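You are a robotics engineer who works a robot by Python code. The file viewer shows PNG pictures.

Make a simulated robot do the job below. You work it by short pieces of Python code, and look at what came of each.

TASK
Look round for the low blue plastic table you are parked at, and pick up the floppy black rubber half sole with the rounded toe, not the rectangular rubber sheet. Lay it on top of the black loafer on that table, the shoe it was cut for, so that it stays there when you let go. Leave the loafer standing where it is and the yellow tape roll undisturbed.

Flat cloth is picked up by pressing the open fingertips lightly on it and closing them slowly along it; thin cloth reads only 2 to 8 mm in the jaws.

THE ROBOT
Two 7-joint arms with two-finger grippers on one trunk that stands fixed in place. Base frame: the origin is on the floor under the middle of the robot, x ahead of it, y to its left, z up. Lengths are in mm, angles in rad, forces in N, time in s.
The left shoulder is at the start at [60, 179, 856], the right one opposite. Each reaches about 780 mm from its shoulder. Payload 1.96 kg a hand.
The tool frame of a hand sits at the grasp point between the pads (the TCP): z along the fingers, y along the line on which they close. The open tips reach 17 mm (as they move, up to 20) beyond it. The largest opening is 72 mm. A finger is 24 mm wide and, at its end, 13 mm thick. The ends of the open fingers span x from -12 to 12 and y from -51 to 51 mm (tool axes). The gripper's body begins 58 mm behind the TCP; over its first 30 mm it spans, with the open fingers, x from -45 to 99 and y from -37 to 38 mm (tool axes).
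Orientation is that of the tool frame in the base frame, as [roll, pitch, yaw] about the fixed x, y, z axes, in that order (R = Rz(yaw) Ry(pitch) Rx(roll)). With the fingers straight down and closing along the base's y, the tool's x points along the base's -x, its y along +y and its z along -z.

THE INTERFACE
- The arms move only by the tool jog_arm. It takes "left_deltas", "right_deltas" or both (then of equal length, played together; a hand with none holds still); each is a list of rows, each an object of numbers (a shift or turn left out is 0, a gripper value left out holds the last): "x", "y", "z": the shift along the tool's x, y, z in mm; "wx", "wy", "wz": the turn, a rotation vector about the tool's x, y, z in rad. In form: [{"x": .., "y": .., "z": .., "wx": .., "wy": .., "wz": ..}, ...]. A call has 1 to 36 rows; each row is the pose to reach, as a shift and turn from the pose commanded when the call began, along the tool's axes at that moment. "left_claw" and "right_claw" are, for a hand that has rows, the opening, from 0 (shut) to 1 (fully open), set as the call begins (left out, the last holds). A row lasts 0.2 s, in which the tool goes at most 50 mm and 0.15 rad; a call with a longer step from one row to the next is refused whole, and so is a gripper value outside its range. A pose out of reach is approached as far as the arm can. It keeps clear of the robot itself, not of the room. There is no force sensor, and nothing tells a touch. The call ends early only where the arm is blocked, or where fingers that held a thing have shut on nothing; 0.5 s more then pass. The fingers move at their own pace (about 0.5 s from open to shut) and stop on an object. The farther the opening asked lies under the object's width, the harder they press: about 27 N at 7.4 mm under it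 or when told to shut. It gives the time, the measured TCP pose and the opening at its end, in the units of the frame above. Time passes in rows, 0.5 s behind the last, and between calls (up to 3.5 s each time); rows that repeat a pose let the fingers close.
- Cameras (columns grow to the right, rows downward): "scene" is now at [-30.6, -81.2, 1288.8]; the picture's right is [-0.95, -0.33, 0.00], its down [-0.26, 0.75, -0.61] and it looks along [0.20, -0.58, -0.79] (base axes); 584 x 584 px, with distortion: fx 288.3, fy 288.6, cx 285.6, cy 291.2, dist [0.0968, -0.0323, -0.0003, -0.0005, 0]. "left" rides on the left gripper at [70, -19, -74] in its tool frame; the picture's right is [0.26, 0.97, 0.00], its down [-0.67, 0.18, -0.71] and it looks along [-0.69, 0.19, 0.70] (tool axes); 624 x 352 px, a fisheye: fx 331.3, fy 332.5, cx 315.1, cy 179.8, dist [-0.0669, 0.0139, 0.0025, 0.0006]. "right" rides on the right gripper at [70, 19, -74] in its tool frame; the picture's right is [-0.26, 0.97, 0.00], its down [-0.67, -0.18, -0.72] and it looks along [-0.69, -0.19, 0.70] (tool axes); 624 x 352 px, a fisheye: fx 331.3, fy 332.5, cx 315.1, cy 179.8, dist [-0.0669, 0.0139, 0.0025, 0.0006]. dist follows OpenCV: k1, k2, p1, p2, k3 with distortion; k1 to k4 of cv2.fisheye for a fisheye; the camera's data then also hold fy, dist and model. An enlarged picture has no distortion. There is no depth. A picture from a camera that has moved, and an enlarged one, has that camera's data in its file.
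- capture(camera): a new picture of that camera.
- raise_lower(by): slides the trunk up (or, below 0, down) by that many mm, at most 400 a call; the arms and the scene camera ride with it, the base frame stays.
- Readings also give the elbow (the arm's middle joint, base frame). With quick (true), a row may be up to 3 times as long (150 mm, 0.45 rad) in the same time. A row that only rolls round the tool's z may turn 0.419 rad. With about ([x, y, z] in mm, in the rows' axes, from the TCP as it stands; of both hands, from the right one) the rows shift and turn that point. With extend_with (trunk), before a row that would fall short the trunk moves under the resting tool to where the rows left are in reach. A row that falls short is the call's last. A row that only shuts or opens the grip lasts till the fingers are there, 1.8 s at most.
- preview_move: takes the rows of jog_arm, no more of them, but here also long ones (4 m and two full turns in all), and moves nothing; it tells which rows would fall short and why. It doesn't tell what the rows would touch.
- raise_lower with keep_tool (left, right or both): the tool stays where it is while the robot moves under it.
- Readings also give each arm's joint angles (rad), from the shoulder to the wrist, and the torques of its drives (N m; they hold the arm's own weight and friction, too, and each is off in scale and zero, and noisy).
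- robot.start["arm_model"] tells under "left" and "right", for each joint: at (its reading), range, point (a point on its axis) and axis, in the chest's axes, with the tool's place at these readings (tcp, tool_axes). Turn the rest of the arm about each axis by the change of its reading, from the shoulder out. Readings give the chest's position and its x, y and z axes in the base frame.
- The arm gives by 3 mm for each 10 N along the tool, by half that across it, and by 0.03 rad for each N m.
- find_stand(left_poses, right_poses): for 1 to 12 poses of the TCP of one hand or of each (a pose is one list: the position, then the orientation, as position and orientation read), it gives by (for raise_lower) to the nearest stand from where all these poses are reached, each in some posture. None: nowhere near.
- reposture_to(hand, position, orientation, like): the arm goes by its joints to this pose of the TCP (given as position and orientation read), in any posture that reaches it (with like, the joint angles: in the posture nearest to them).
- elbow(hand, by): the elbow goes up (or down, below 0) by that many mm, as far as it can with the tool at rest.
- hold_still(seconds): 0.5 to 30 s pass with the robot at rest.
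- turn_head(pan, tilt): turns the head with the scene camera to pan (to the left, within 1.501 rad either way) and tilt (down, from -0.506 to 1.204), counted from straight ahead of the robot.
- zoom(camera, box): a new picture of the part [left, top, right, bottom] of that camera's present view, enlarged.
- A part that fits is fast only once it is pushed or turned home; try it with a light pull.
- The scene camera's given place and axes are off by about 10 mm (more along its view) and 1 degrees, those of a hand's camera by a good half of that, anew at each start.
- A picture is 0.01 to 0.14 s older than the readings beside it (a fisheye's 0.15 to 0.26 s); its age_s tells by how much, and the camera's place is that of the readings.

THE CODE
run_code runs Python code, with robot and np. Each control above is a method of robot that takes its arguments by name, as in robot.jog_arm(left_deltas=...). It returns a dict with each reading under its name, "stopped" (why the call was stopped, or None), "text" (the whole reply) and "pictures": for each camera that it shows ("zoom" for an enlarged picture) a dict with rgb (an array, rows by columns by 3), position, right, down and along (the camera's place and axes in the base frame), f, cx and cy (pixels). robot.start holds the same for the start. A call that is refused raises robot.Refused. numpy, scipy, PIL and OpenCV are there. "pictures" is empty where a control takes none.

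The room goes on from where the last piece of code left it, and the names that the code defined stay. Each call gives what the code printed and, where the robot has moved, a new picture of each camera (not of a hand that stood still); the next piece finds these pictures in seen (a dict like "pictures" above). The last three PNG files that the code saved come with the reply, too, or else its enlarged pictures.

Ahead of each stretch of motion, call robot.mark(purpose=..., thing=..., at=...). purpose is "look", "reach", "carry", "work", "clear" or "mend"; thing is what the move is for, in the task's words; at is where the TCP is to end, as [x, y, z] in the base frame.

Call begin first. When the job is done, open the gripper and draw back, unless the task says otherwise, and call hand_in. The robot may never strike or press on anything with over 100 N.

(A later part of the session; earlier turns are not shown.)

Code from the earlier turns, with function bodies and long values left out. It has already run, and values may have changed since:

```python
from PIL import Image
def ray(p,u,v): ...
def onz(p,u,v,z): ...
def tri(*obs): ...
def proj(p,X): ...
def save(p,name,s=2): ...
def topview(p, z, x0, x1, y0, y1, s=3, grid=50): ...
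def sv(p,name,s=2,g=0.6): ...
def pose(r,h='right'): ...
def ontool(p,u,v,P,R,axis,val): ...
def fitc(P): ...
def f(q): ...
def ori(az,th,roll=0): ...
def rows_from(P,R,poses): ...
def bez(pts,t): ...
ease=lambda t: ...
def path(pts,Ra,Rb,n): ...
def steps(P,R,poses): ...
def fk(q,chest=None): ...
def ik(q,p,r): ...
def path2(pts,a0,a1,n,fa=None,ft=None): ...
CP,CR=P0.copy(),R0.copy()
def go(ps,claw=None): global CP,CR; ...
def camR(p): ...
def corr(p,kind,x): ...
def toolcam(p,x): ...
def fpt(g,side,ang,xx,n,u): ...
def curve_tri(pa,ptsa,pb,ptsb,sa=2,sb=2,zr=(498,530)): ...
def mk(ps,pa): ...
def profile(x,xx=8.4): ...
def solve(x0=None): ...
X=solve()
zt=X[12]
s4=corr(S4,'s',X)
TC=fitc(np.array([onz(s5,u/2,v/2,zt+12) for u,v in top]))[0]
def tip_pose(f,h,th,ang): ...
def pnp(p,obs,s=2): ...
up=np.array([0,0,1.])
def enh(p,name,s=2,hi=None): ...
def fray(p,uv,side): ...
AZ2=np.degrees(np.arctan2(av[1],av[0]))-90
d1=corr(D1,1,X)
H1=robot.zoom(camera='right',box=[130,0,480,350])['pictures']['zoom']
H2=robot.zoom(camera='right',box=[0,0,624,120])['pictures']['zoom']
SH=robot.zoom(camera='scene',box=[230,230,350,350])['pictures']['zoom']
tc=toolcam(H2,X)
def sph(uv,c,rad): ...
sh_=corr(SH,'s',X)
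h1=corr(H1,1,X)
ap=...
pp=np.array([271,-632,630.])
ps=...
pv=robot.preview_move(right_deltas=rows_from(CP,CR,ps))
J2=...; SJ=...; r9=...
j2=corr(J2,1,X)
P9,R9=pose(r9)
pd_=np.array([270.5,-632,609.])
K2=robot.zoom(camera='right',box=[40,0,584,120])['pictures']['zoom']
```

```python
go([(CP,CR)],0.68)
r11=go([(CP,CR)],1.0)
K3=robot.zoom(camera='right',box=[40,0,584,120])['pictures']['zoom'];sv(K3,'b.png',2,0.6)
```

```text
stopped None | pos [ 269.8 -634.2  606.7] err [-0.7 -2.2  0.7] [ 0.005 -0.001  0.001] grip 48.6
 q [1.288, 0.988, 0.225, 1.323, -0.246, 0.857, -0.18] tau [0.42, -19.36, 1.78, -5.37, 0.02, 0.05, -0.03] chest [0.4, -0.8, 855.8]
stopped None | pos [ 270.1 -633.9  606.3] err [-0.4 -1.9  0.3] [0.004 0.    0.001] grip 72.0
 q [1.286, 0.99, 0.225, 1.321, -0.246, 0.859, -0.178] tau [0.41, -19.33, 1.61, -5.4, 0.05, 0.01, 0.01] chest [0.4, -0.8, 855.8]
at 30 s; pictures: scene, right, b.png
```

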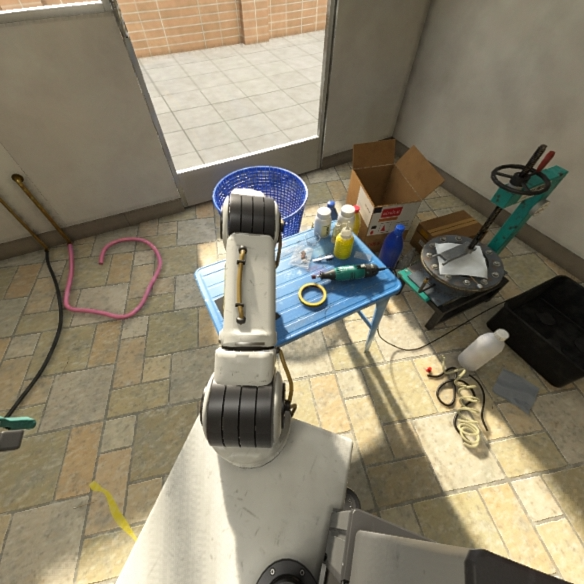

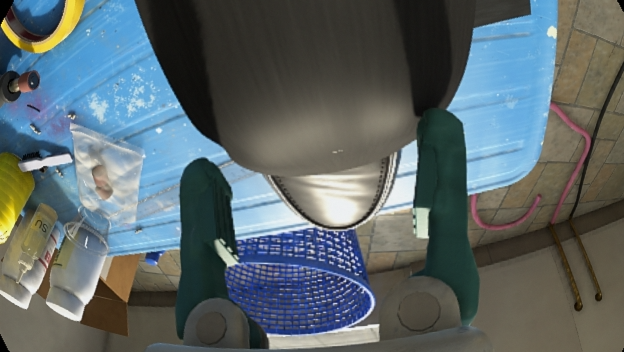

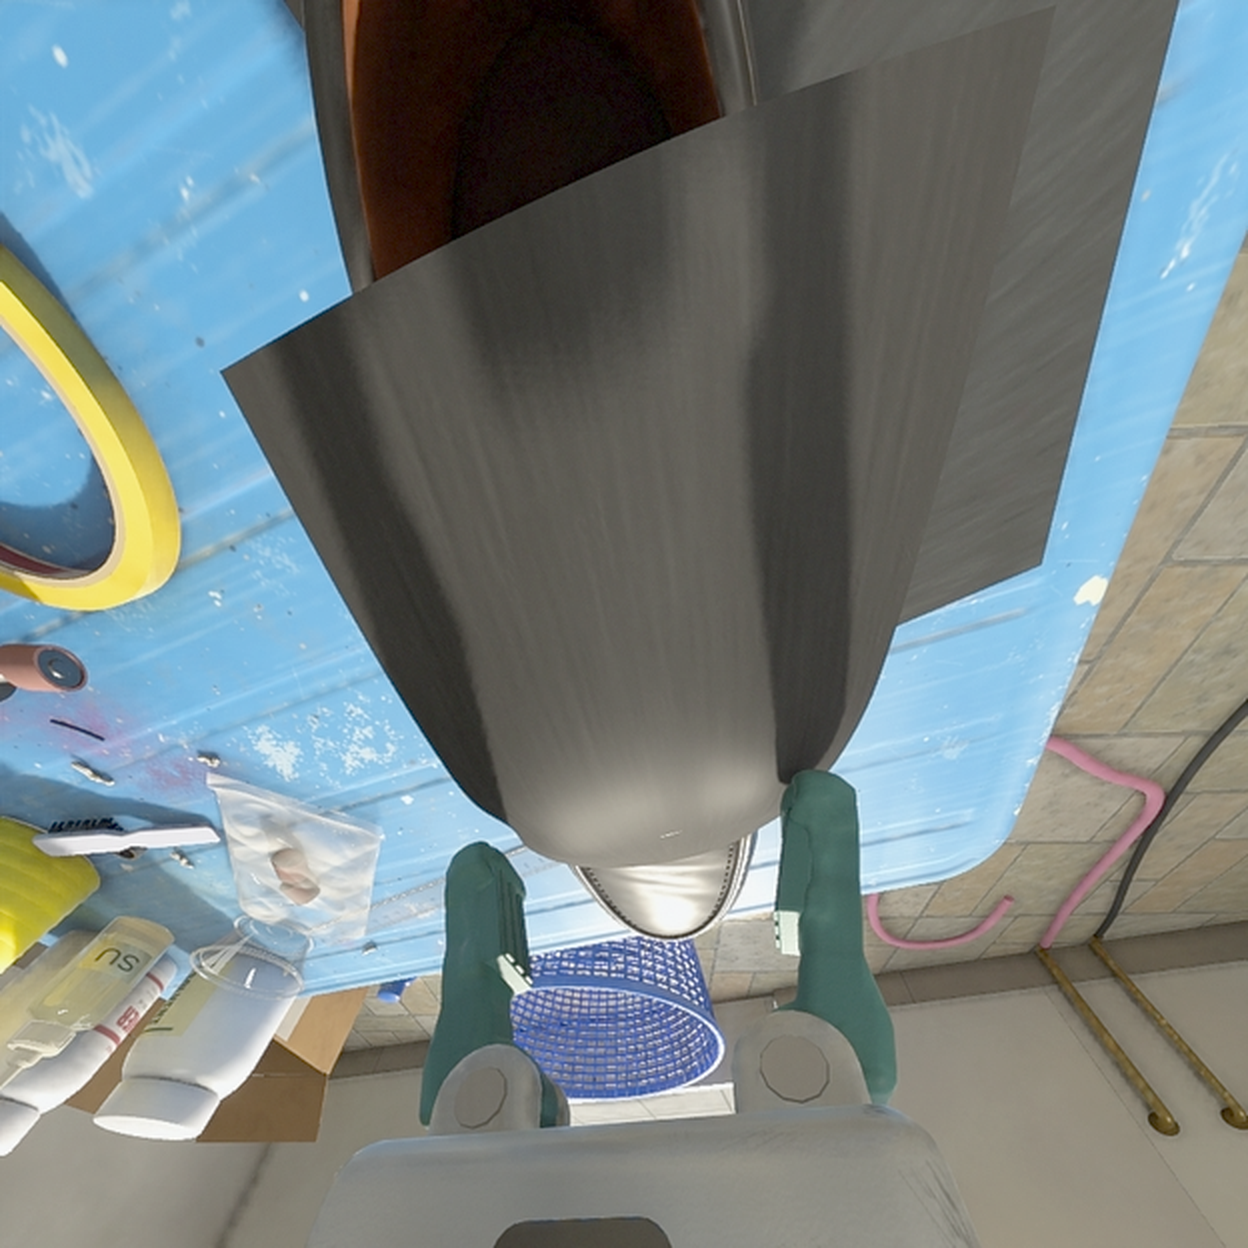

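```python
pe=np.array([335,-470,740.])
ps=path([CP,CP+up*110,[300,-560,740],pe],CR,CR,11)
pv=robot.preview_move(right_deltas=rows_from(CP,CR,ps));print(pv['text'],steps(CP,CR,ps))
robot.mark(purpose='clear',thing='black rubber half sole',at=[float(v) for v in pe])
r12=go(ps)
M1=robot.zoom(camera='right',box=[60,0,330,150])['pictures']['zoom'];sv(M1,'a.png',2,0.7)
SM=robot.zoom(camera='scene',box=[205,225,345,365])['pictures']['zoom'];sv(SM,'c.png',2,0.7)
sj=corr(SJ,'s',X);print(fitc(np.array([onz(sj,u/2,v/2,zt+12) for u,v in [(779,572),(893,483),(1012,577),(897,671)]])),TC)
```

```text
every row is in reach (np.float64(27.6328322287266), 1.5407439555097887e-33)
stopped None | pos [ 335.4 -469.9  739.9] err [ 0.4  0.1 -0.1] [-0.002 -0.001  0.001] grip 72.0
 q [0.852, 0.372, 0.045, 1.859, -0.019, 0.908, 0.021] tau [0.99, -14.34, 0.58, -5.94, 0.12, 0.11, -0.09] chest [1.6, -0.6, 856.0]
(array([  66.215, -648.178,   46.132]), np.float64(0.11921698281464899)) [  66.786 -645.162   45.848]
at 32 s; pictures: scene, right, a.png, c.png
```

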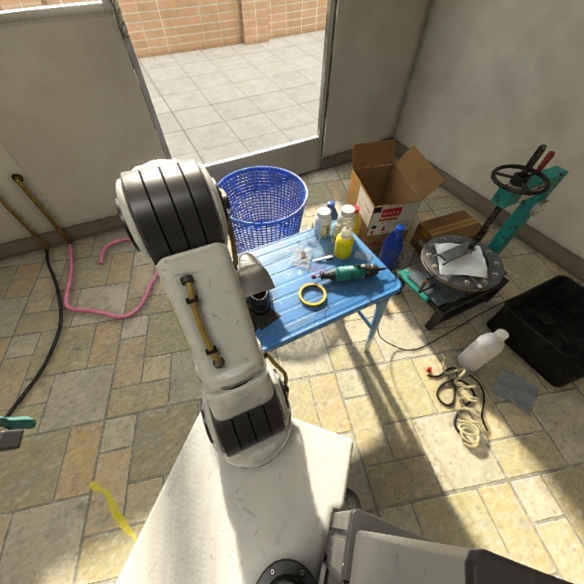

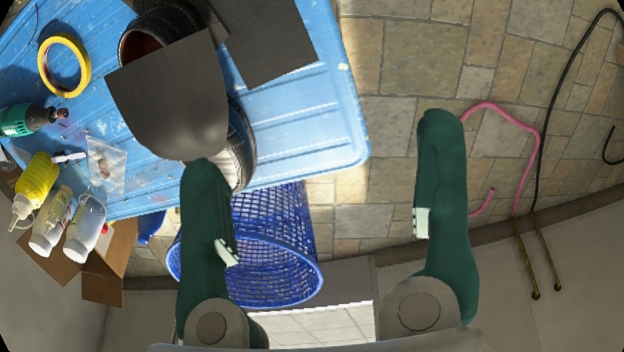

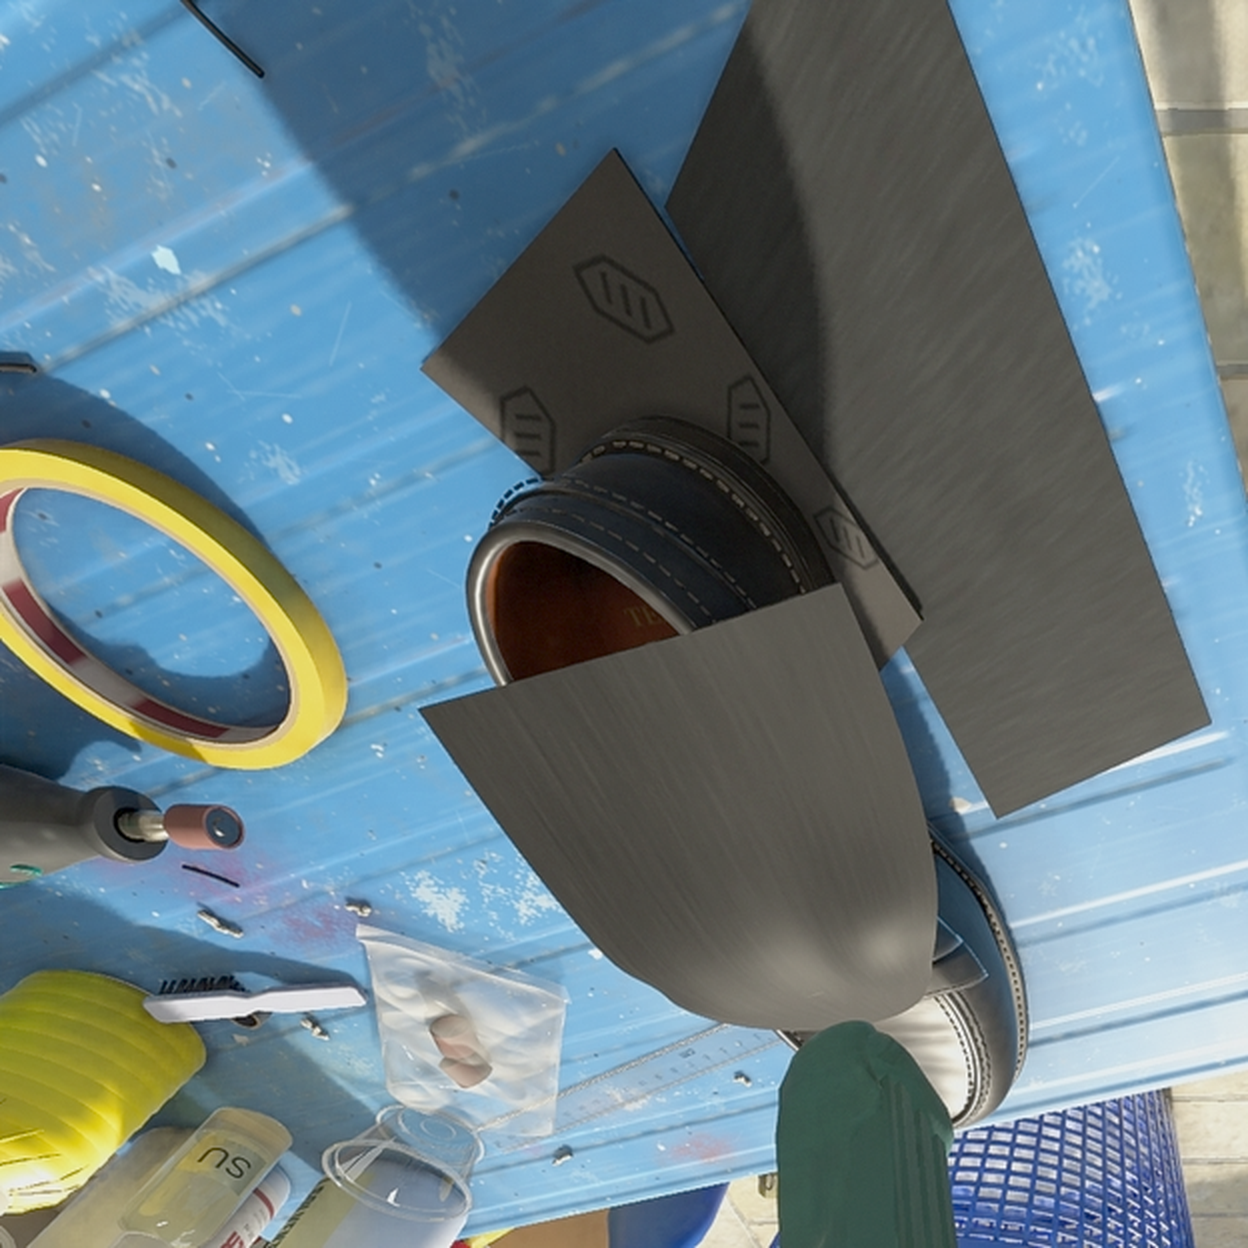

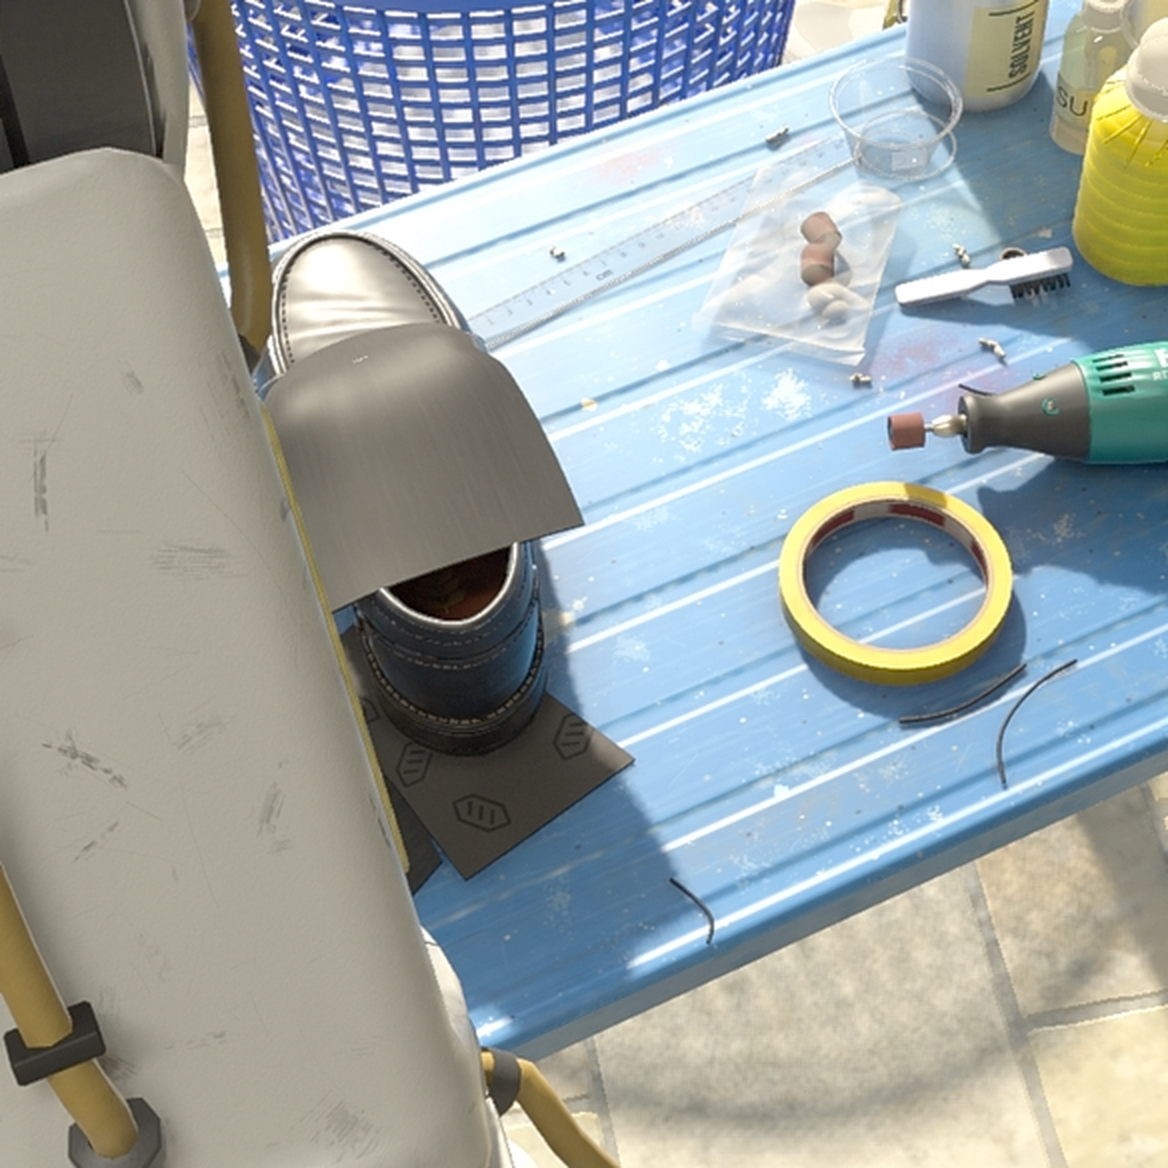

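```python
m1=corr(M1,1,X);sm=corr(SM,'s',X);k3=corr(K3,1,X)
print('corner, release vs now',tri((m1,419/2,708/2),(sm,584/2,524/2),(k3,220/2,372/2)))
print('corner2',tri((m1,839/2,583/2),(k3,1055/2,5/2)))
print('heel before/after',onz(s4,650/2,717/2,585),onz(sm,452/2,621/2,585))
print('toe before/after',onz(s4,487/2,156/2,540),onz(sm,337/2,232/2,540))
```

```text
corner, release vs now (array([ 173.165, -589.491,  575.337]), [0.2692487738610602, 1.2892087260332712, 1.507845054408211])
corner2 (array([ 261.685, -510.466,  573.076]), [0.30108706810093855, 0.3010870681008017])
heel before/after [ 201.522 -525.492  585.   ] [ 200.608 -525.737  585.   ]
toe before/after [ 337.632 -729.563  540.   ] [ 337.14  -729.357  540.   ]
at 32 s; pictures: none, as the robot has not moved
```

Request:
hand_in()

```text
Handed in.
```

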